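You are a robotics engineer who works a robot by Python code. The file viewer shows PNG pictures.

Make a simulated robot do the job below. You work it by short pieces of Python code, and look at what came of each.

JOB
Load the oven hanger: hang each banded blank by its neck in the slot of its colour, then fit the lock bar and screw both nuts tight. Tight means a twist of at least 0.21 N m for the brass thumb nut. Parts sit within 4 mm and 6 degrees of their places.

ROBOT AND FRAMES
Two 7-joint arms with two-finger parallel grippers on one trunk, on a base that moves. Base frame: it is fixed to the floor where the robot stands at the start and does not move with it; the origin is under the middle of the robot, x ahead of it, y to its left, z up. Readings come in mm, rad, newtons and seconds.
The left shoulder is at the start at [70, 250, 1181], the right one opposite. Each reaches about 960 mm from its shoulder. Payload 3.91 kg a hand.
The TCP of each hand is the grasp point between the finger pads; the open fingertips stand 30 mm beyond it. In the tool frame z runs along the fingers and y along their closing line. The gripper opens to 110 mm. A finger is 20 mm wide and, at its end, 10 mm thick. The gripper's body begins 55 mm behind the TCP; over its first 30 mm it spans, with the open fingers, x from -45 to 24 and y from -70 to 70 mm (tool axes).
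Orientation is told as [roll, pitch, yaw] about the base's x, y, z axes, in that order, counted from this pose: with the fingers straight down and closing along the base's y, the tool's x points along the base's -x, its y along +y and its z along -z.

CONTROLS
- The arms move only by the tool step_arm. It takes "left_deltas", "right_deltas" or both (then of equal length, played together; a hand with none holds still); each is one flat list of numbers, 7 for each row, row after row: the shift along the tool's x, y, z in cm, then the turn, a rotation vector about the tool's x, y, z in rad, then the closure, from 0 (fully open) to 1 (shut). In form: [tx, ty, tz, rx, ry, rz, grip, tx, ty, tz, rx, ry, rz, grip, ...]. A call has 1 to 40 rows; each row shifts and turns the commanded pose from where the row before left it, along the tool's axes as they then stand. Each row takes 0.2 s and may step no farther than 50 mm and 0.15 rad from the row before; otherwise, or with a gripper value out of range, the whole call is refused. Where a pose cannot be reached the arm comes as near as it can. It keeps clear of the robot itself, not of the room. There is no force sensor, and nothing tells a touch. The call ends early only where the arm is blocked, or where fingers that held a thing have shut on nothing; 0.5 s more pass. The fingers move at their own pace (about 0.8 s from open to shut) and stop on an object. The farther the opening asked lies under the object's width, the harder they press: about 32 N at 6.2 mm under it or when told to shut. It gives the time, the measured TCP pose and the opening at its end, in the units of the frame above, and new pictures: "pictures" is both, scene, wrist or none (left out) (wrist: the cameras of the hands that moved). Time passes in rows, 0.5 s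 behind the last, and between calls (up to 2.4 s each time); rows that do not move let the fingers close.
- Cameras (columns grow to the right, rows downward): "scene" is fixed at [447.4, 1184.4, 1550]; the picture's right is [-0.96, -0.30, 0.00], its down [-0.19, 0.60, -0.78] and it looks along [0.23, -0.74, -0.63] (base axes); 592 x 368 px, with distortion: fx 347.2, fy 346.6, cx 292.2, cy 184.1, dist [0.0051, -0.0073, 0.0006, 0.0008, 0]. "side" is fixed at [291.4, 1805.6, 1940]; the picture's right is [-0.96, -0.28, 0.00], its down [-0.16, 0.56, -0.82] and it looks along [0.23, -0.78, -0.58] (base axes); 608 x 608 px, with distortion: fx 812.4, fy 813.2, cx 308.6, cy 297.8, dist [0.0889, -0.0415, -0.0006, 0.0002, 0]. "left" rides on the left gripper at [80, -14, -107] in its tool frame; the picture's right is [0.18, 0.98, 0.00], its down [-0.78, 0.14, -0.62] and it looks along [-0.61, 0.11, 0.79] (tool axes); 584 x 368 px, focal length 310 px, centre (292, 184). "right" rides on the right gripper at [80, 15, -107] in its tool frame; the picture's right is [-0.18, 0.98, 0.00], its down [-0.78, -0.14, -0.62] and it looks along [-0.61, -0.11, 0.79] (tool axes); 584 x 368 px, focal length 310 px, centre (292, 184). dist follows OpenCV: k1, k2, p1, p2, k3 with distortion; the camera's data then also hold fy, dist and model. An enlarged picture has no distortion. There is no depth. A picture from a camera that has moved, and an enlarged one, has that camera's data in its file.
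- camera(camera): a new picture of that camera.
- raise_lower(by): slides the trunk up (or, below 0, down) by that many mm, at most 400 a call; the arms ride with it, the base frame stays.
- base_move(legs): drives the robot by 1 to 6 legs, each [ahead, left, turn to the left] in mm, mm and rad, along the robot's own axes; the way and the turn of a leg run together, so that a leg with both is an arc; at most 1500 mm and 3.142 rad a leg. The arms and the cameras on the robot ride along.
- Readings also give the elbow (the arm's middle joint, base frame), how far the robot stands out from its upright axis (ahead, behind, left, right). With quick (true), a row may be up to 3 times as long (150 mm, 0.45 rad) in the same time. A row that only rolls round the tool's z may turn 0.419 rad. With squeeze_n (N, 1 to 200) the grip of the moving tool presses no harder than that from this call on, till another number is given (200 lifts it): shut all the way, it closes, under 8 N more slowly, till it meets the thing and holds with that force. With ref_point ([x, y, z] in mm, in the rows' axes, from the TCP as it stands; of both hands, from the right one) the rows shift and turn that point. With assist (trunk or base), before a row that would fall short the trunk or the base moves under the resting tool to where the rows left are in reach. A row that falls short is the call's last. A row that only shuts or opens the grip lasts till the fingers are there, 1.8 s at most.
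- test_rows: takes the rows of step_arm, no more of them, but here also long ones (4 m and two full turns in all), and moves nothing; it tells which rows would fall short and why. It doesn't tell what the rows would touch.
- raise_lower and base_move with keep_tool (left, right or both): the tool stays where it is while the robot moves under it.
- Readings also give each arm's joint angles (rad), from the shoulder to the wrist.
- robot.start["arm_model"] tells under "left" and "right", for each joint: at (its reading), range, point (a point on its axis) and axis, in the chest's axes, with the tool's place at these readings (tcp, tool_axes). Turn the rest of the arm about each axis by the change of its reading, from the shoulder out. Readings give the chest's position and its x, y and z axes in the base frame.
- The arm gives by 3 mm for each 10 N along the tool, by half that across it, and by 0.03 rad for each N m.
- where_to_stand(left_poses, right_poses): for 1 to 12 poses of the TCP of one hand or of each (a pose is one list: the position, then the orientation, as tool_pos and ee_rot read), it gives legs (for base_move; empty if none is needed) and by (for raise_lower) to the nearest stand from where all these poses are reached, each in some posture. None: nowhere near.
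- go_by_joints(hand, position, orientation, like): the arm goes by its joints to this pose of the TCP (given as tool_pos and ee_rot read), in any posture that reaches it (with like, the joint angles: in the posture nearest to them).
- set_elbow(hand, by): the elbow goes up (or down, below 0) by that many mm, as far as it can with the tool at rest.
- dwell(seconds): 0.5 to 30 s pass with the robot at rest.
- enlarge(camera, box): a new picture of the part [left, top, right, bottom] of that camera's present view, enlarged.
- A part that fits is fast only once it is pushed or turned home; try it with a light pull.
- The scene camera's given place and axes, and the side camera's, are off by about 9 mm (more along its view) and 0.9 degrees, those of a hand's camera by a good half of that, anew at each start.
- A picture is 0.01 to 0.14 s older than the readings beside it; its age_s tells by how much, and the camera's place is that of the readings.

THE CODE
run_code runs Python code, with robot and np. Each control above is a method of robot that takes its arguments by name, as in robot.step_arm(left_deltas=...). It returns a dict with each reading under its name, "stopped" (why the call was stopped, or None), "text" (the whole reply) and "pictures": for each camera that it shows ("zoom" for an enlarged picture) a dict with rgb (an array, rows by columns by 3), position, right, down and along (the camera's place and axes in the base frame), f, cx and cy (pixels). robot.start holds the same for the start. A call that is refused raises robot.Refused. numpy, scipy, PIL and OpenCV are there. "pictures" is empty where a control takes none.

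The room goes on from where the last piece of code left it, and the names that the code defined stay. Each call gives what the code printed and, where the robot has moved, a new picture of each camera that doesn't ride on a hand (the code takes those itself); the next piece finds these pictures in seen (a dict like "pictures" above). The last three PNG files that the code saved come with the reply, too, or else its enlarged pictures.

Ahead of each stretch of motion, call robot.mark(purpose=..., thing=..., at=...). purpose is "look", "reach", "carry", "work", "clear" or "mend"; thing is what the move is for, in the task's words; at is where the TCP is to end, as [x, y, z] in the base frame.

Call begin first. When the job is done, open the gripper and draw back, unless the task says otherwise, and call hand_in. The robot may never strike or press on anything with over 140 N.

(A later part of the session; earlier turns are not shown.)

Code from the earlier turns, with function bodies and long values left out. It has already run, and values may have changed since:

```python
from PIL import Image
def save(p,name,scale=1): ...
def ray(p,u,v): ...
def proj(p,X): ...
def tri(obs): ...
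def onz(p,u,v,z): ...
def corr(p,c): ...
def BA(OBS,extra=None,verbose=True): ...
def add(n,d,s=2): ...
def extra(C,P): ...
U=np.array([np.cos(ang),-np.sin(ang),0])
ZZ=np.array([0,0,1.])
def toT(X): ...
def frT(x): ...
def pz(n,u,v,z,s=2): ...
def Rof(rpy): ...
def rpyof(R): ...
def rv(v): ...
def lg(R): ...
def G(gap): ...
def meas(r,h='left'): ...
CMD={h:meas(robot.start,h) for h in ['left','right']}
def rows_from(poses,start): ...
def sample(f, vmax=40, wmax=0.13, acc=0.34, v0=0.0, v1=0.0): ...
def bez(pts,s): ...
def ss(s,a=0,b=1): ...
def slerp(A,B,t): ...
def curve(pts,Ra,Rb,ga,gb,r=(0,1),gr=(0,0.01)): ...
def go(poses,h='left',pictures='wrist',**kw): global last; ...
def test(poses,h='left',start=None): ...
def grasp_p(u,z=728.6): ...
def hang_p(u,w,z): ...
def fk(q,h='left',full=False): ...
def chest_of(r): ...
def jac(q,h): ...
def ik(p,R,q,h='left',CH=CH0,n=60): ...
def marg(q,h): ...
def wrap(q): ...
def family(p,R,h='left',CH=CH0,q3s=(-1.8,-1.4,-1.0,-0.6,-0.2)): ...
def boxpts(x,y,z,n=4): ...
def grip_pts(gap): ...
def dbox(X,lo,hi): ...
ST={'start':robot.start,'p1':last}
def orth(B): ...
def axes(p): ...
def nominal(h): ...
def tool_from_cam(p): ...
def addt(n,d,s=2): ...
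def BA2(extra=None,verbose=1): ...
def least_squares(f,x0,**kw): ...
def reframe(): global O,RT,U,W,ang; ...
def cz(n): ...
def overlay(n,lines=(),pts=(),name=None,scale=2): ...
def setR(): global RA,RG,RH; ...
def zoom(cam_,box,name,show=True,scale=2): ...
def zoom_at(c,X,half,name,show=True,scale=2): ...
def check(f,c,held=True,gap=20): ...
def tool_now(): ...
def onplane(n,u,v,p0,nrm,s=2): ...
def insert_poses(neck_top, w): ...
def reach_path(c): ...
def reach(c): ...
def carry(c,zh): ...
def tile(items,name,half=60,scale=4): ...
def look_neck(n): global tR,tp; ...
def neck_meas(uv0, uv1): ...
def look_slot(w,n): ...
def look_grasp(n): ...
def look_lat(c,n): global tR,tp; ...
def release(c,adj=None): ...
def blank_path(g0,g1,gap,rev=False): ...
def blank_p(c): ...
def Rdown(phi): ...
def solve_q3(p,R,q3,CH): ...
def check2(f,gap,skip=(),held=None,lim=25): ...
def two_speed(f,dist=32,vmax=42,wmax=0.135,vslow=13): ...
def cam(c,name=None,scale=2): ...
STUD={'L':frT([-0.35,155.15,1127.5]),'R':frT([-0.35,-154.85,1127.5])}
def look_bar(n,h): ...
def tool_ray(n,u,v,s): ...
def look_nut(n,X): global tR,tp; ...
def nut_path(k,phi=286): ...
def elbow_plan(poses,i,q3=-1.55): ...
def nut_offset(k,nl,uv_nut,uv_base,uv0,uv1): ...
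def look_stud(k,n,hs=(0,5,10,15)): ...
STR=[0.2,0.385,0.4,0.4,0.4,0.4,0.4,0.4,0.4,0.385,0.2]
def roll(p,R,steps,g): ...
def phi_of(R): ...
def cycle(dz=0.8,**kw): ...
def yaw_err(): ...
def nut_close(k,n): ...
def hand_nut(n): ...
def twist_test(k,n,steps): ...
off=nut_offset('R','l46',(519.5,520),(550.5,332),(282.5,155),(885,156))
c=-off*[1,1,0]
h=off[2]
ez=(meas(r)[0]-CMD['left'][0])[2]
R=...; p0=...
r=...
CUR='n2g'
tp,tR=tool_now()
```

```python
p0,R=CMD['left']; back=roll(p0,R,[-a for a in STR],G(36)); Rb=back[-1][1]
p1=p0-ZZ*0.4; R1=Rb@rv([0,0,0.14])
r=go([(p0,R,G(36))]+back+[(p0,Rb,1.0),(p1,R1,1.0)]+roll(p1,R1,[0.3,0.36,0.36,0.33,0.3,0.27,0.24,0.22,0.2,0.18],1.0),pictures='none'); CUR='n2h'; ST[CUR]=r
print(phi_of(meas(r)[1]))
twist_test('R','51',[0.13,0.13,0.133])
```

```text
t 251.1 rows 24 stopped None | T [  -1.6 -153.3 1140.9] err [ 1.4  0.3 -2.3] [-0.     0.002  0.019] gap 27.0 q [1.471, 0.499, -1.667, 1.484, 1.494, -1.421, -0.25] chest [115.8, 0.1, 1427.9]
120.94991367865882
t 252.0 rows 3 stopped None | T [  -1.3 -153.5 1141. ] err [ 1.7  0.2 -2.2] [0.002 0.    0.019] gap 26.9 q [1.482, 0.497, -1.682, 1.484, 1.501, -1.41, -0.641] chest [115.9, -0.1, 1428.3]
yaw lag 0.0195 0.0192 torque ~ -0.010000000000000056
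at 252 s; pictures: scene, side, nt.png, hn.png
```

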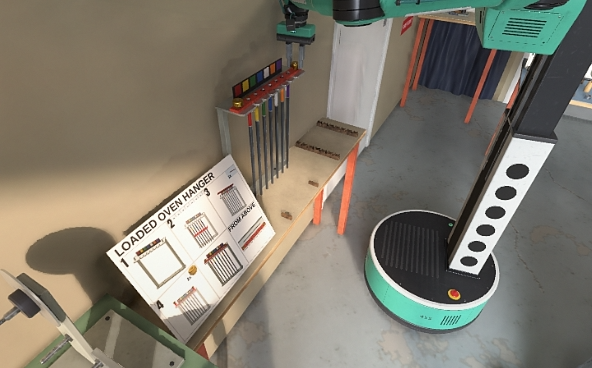

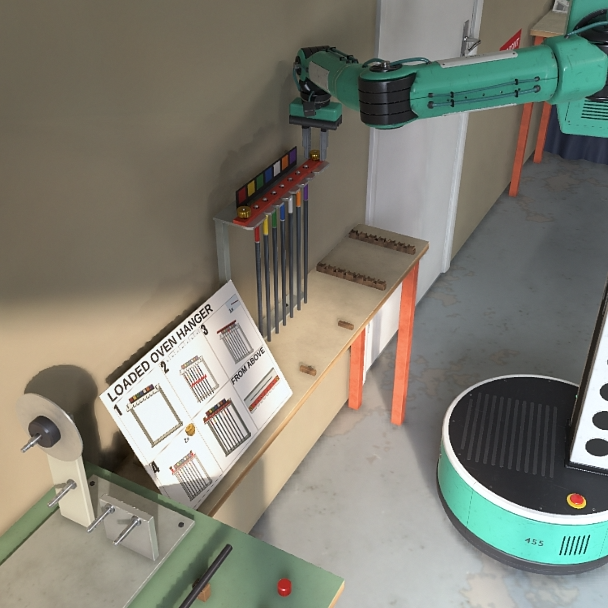

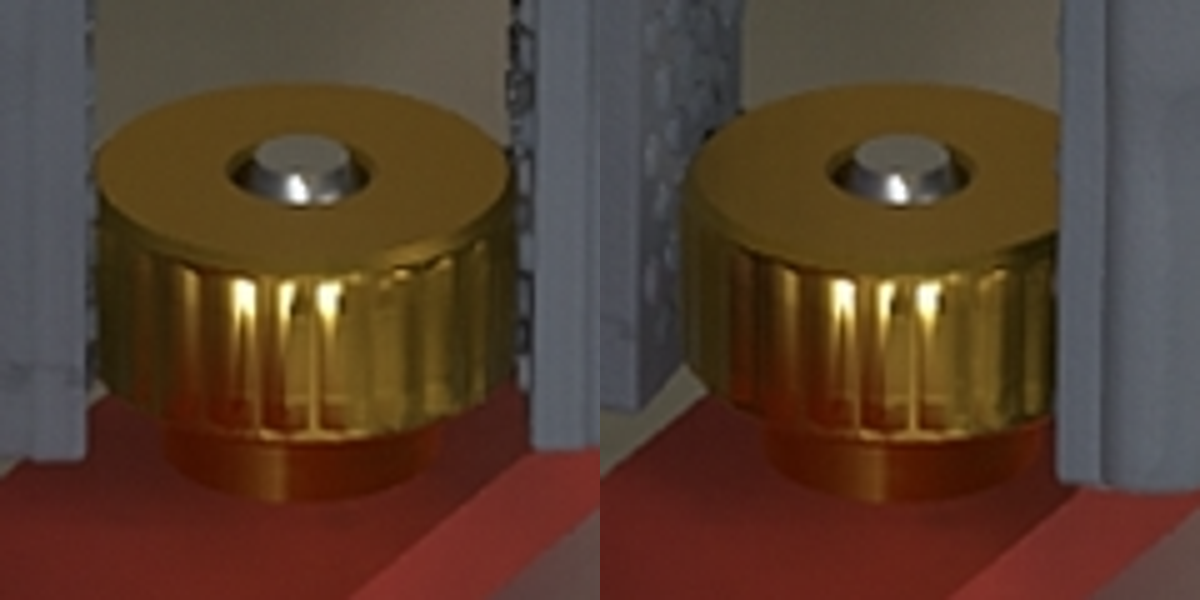

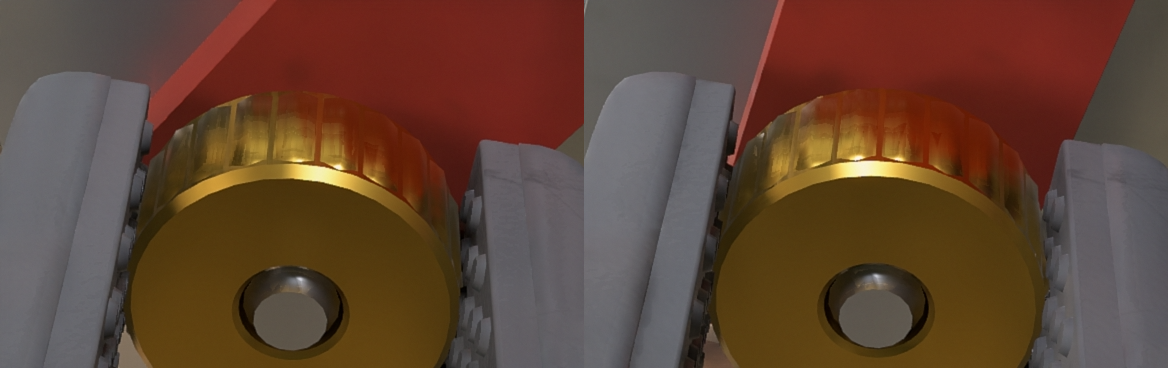

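```python
p0,R=CMD['left']; e=frT([-150,-165,1230])
robot.mark(purpose='clear',thing='second brass thumb nut',at=e.tolist())
f=curve([p0,p0+ZZ*70,p0+ZZ*85-U*30,e],R,R,G(36),G(110),gr=(0.7,0.71))
r=go([(p0,R,G(36))]+sample(f,vmax=32,acc=0.25),pictures='none'); CUR='end'; ST[CUR]=r
zoom('side',[210,135,340,265],'sEnd',scale=1.8)
zoom('scene',[170,40,400,230],'cEnd',scale=2)
zoom('side',[90,130,450,520],'sEnd2',scale=1.5)
```

```text
t 254.8 rows 11 stopped None | T [-149.1 -166.2 1228.2] err [ 0.9 -1.2 -1.8] [-0.001  0.001  0.01 ] gap 109.8 q [1.581, 0.719, -1.625, 2.032, 1.555, -1.524, -0.333] chest [115.5, 1.3, 1434.1]
at 255 s; pictures: scene, side, sEnd.png, cEnd.png, sEnd2.png
```

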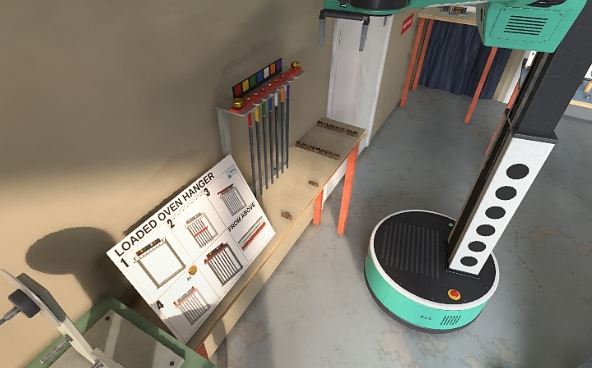

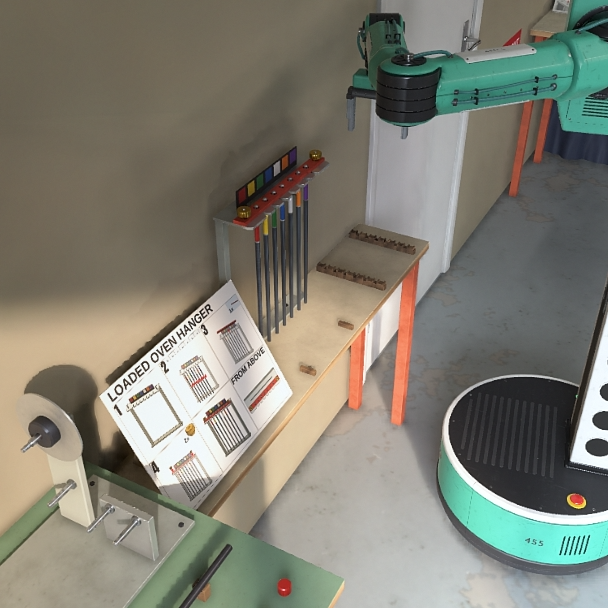

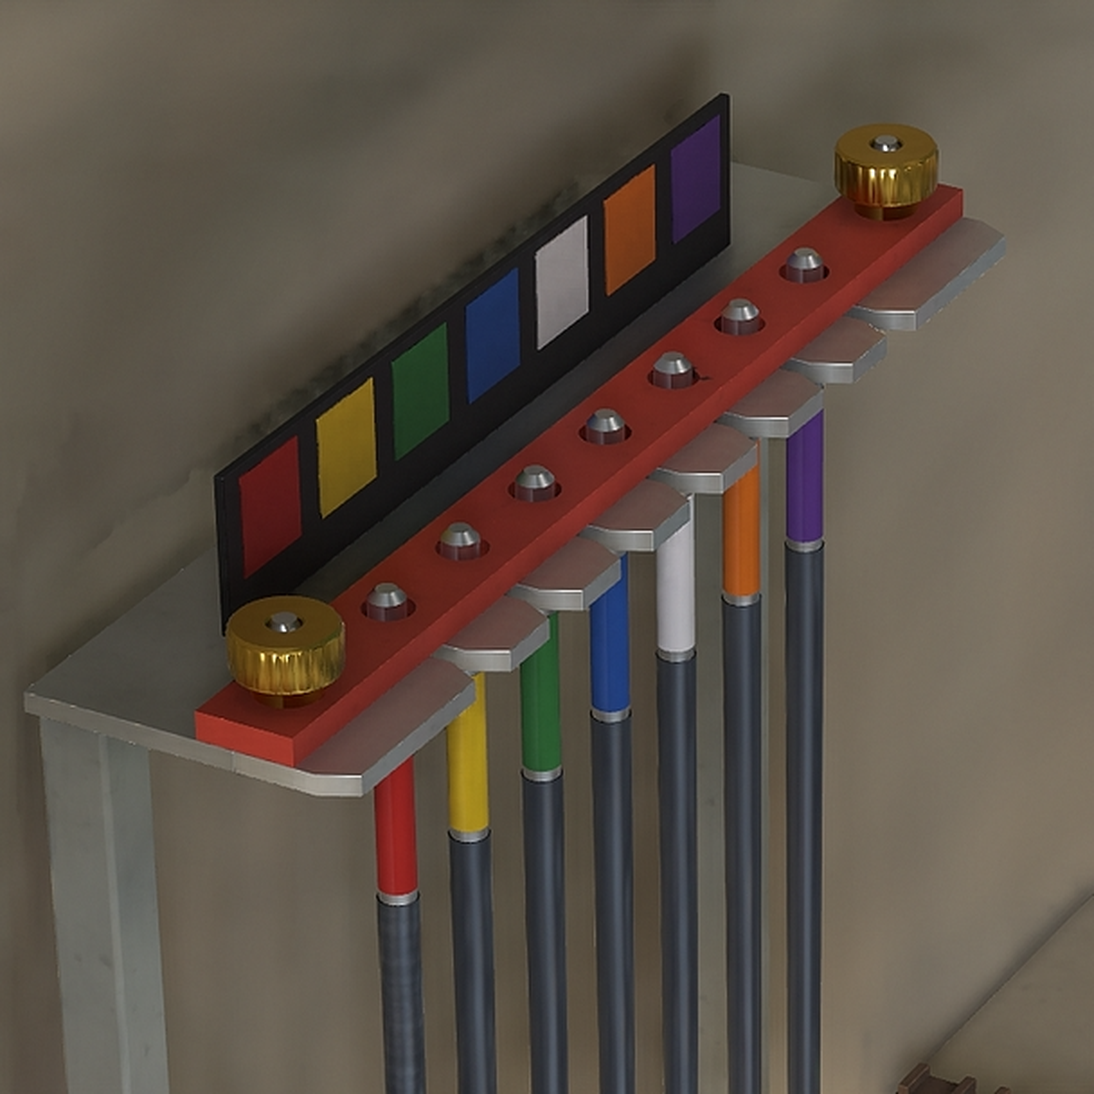

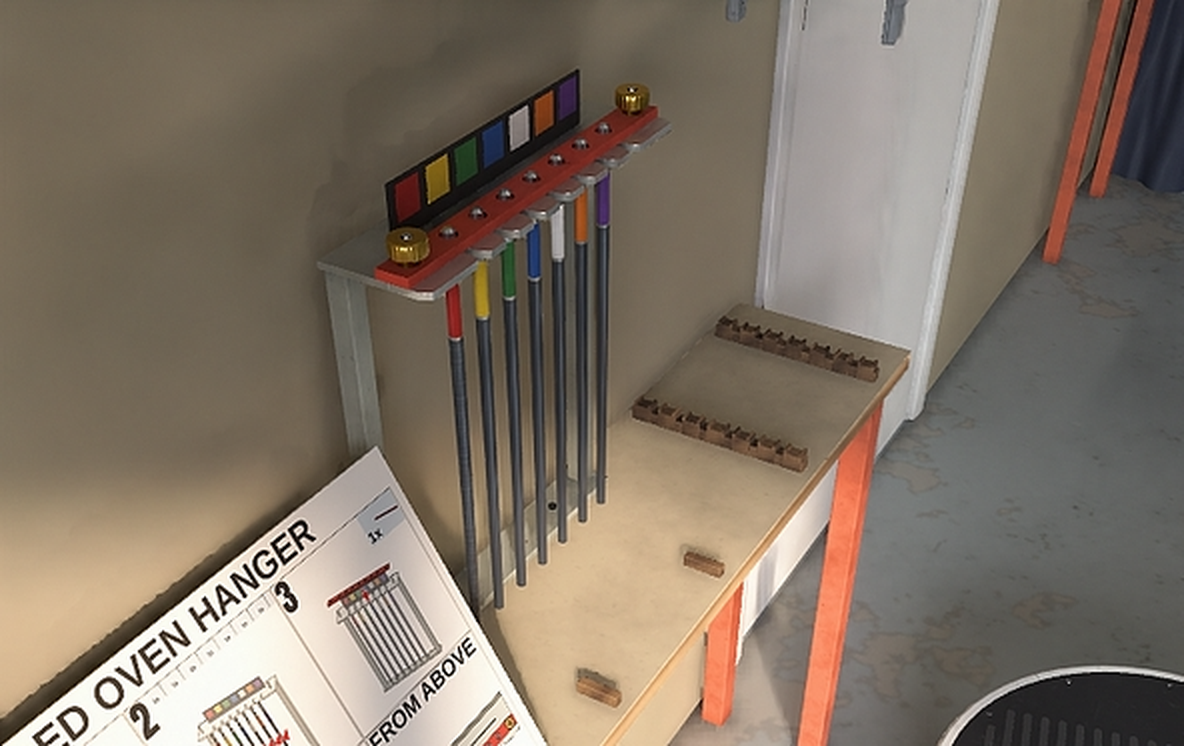

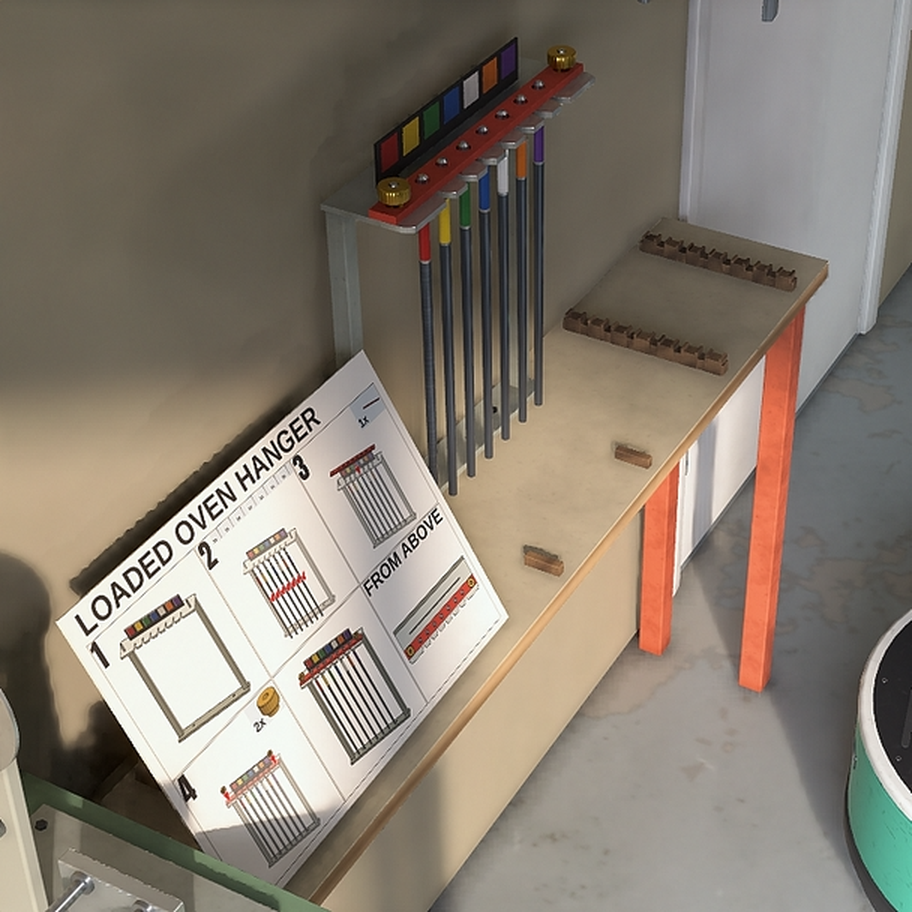

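Request:
hand_in()

```text
Handed in.
```

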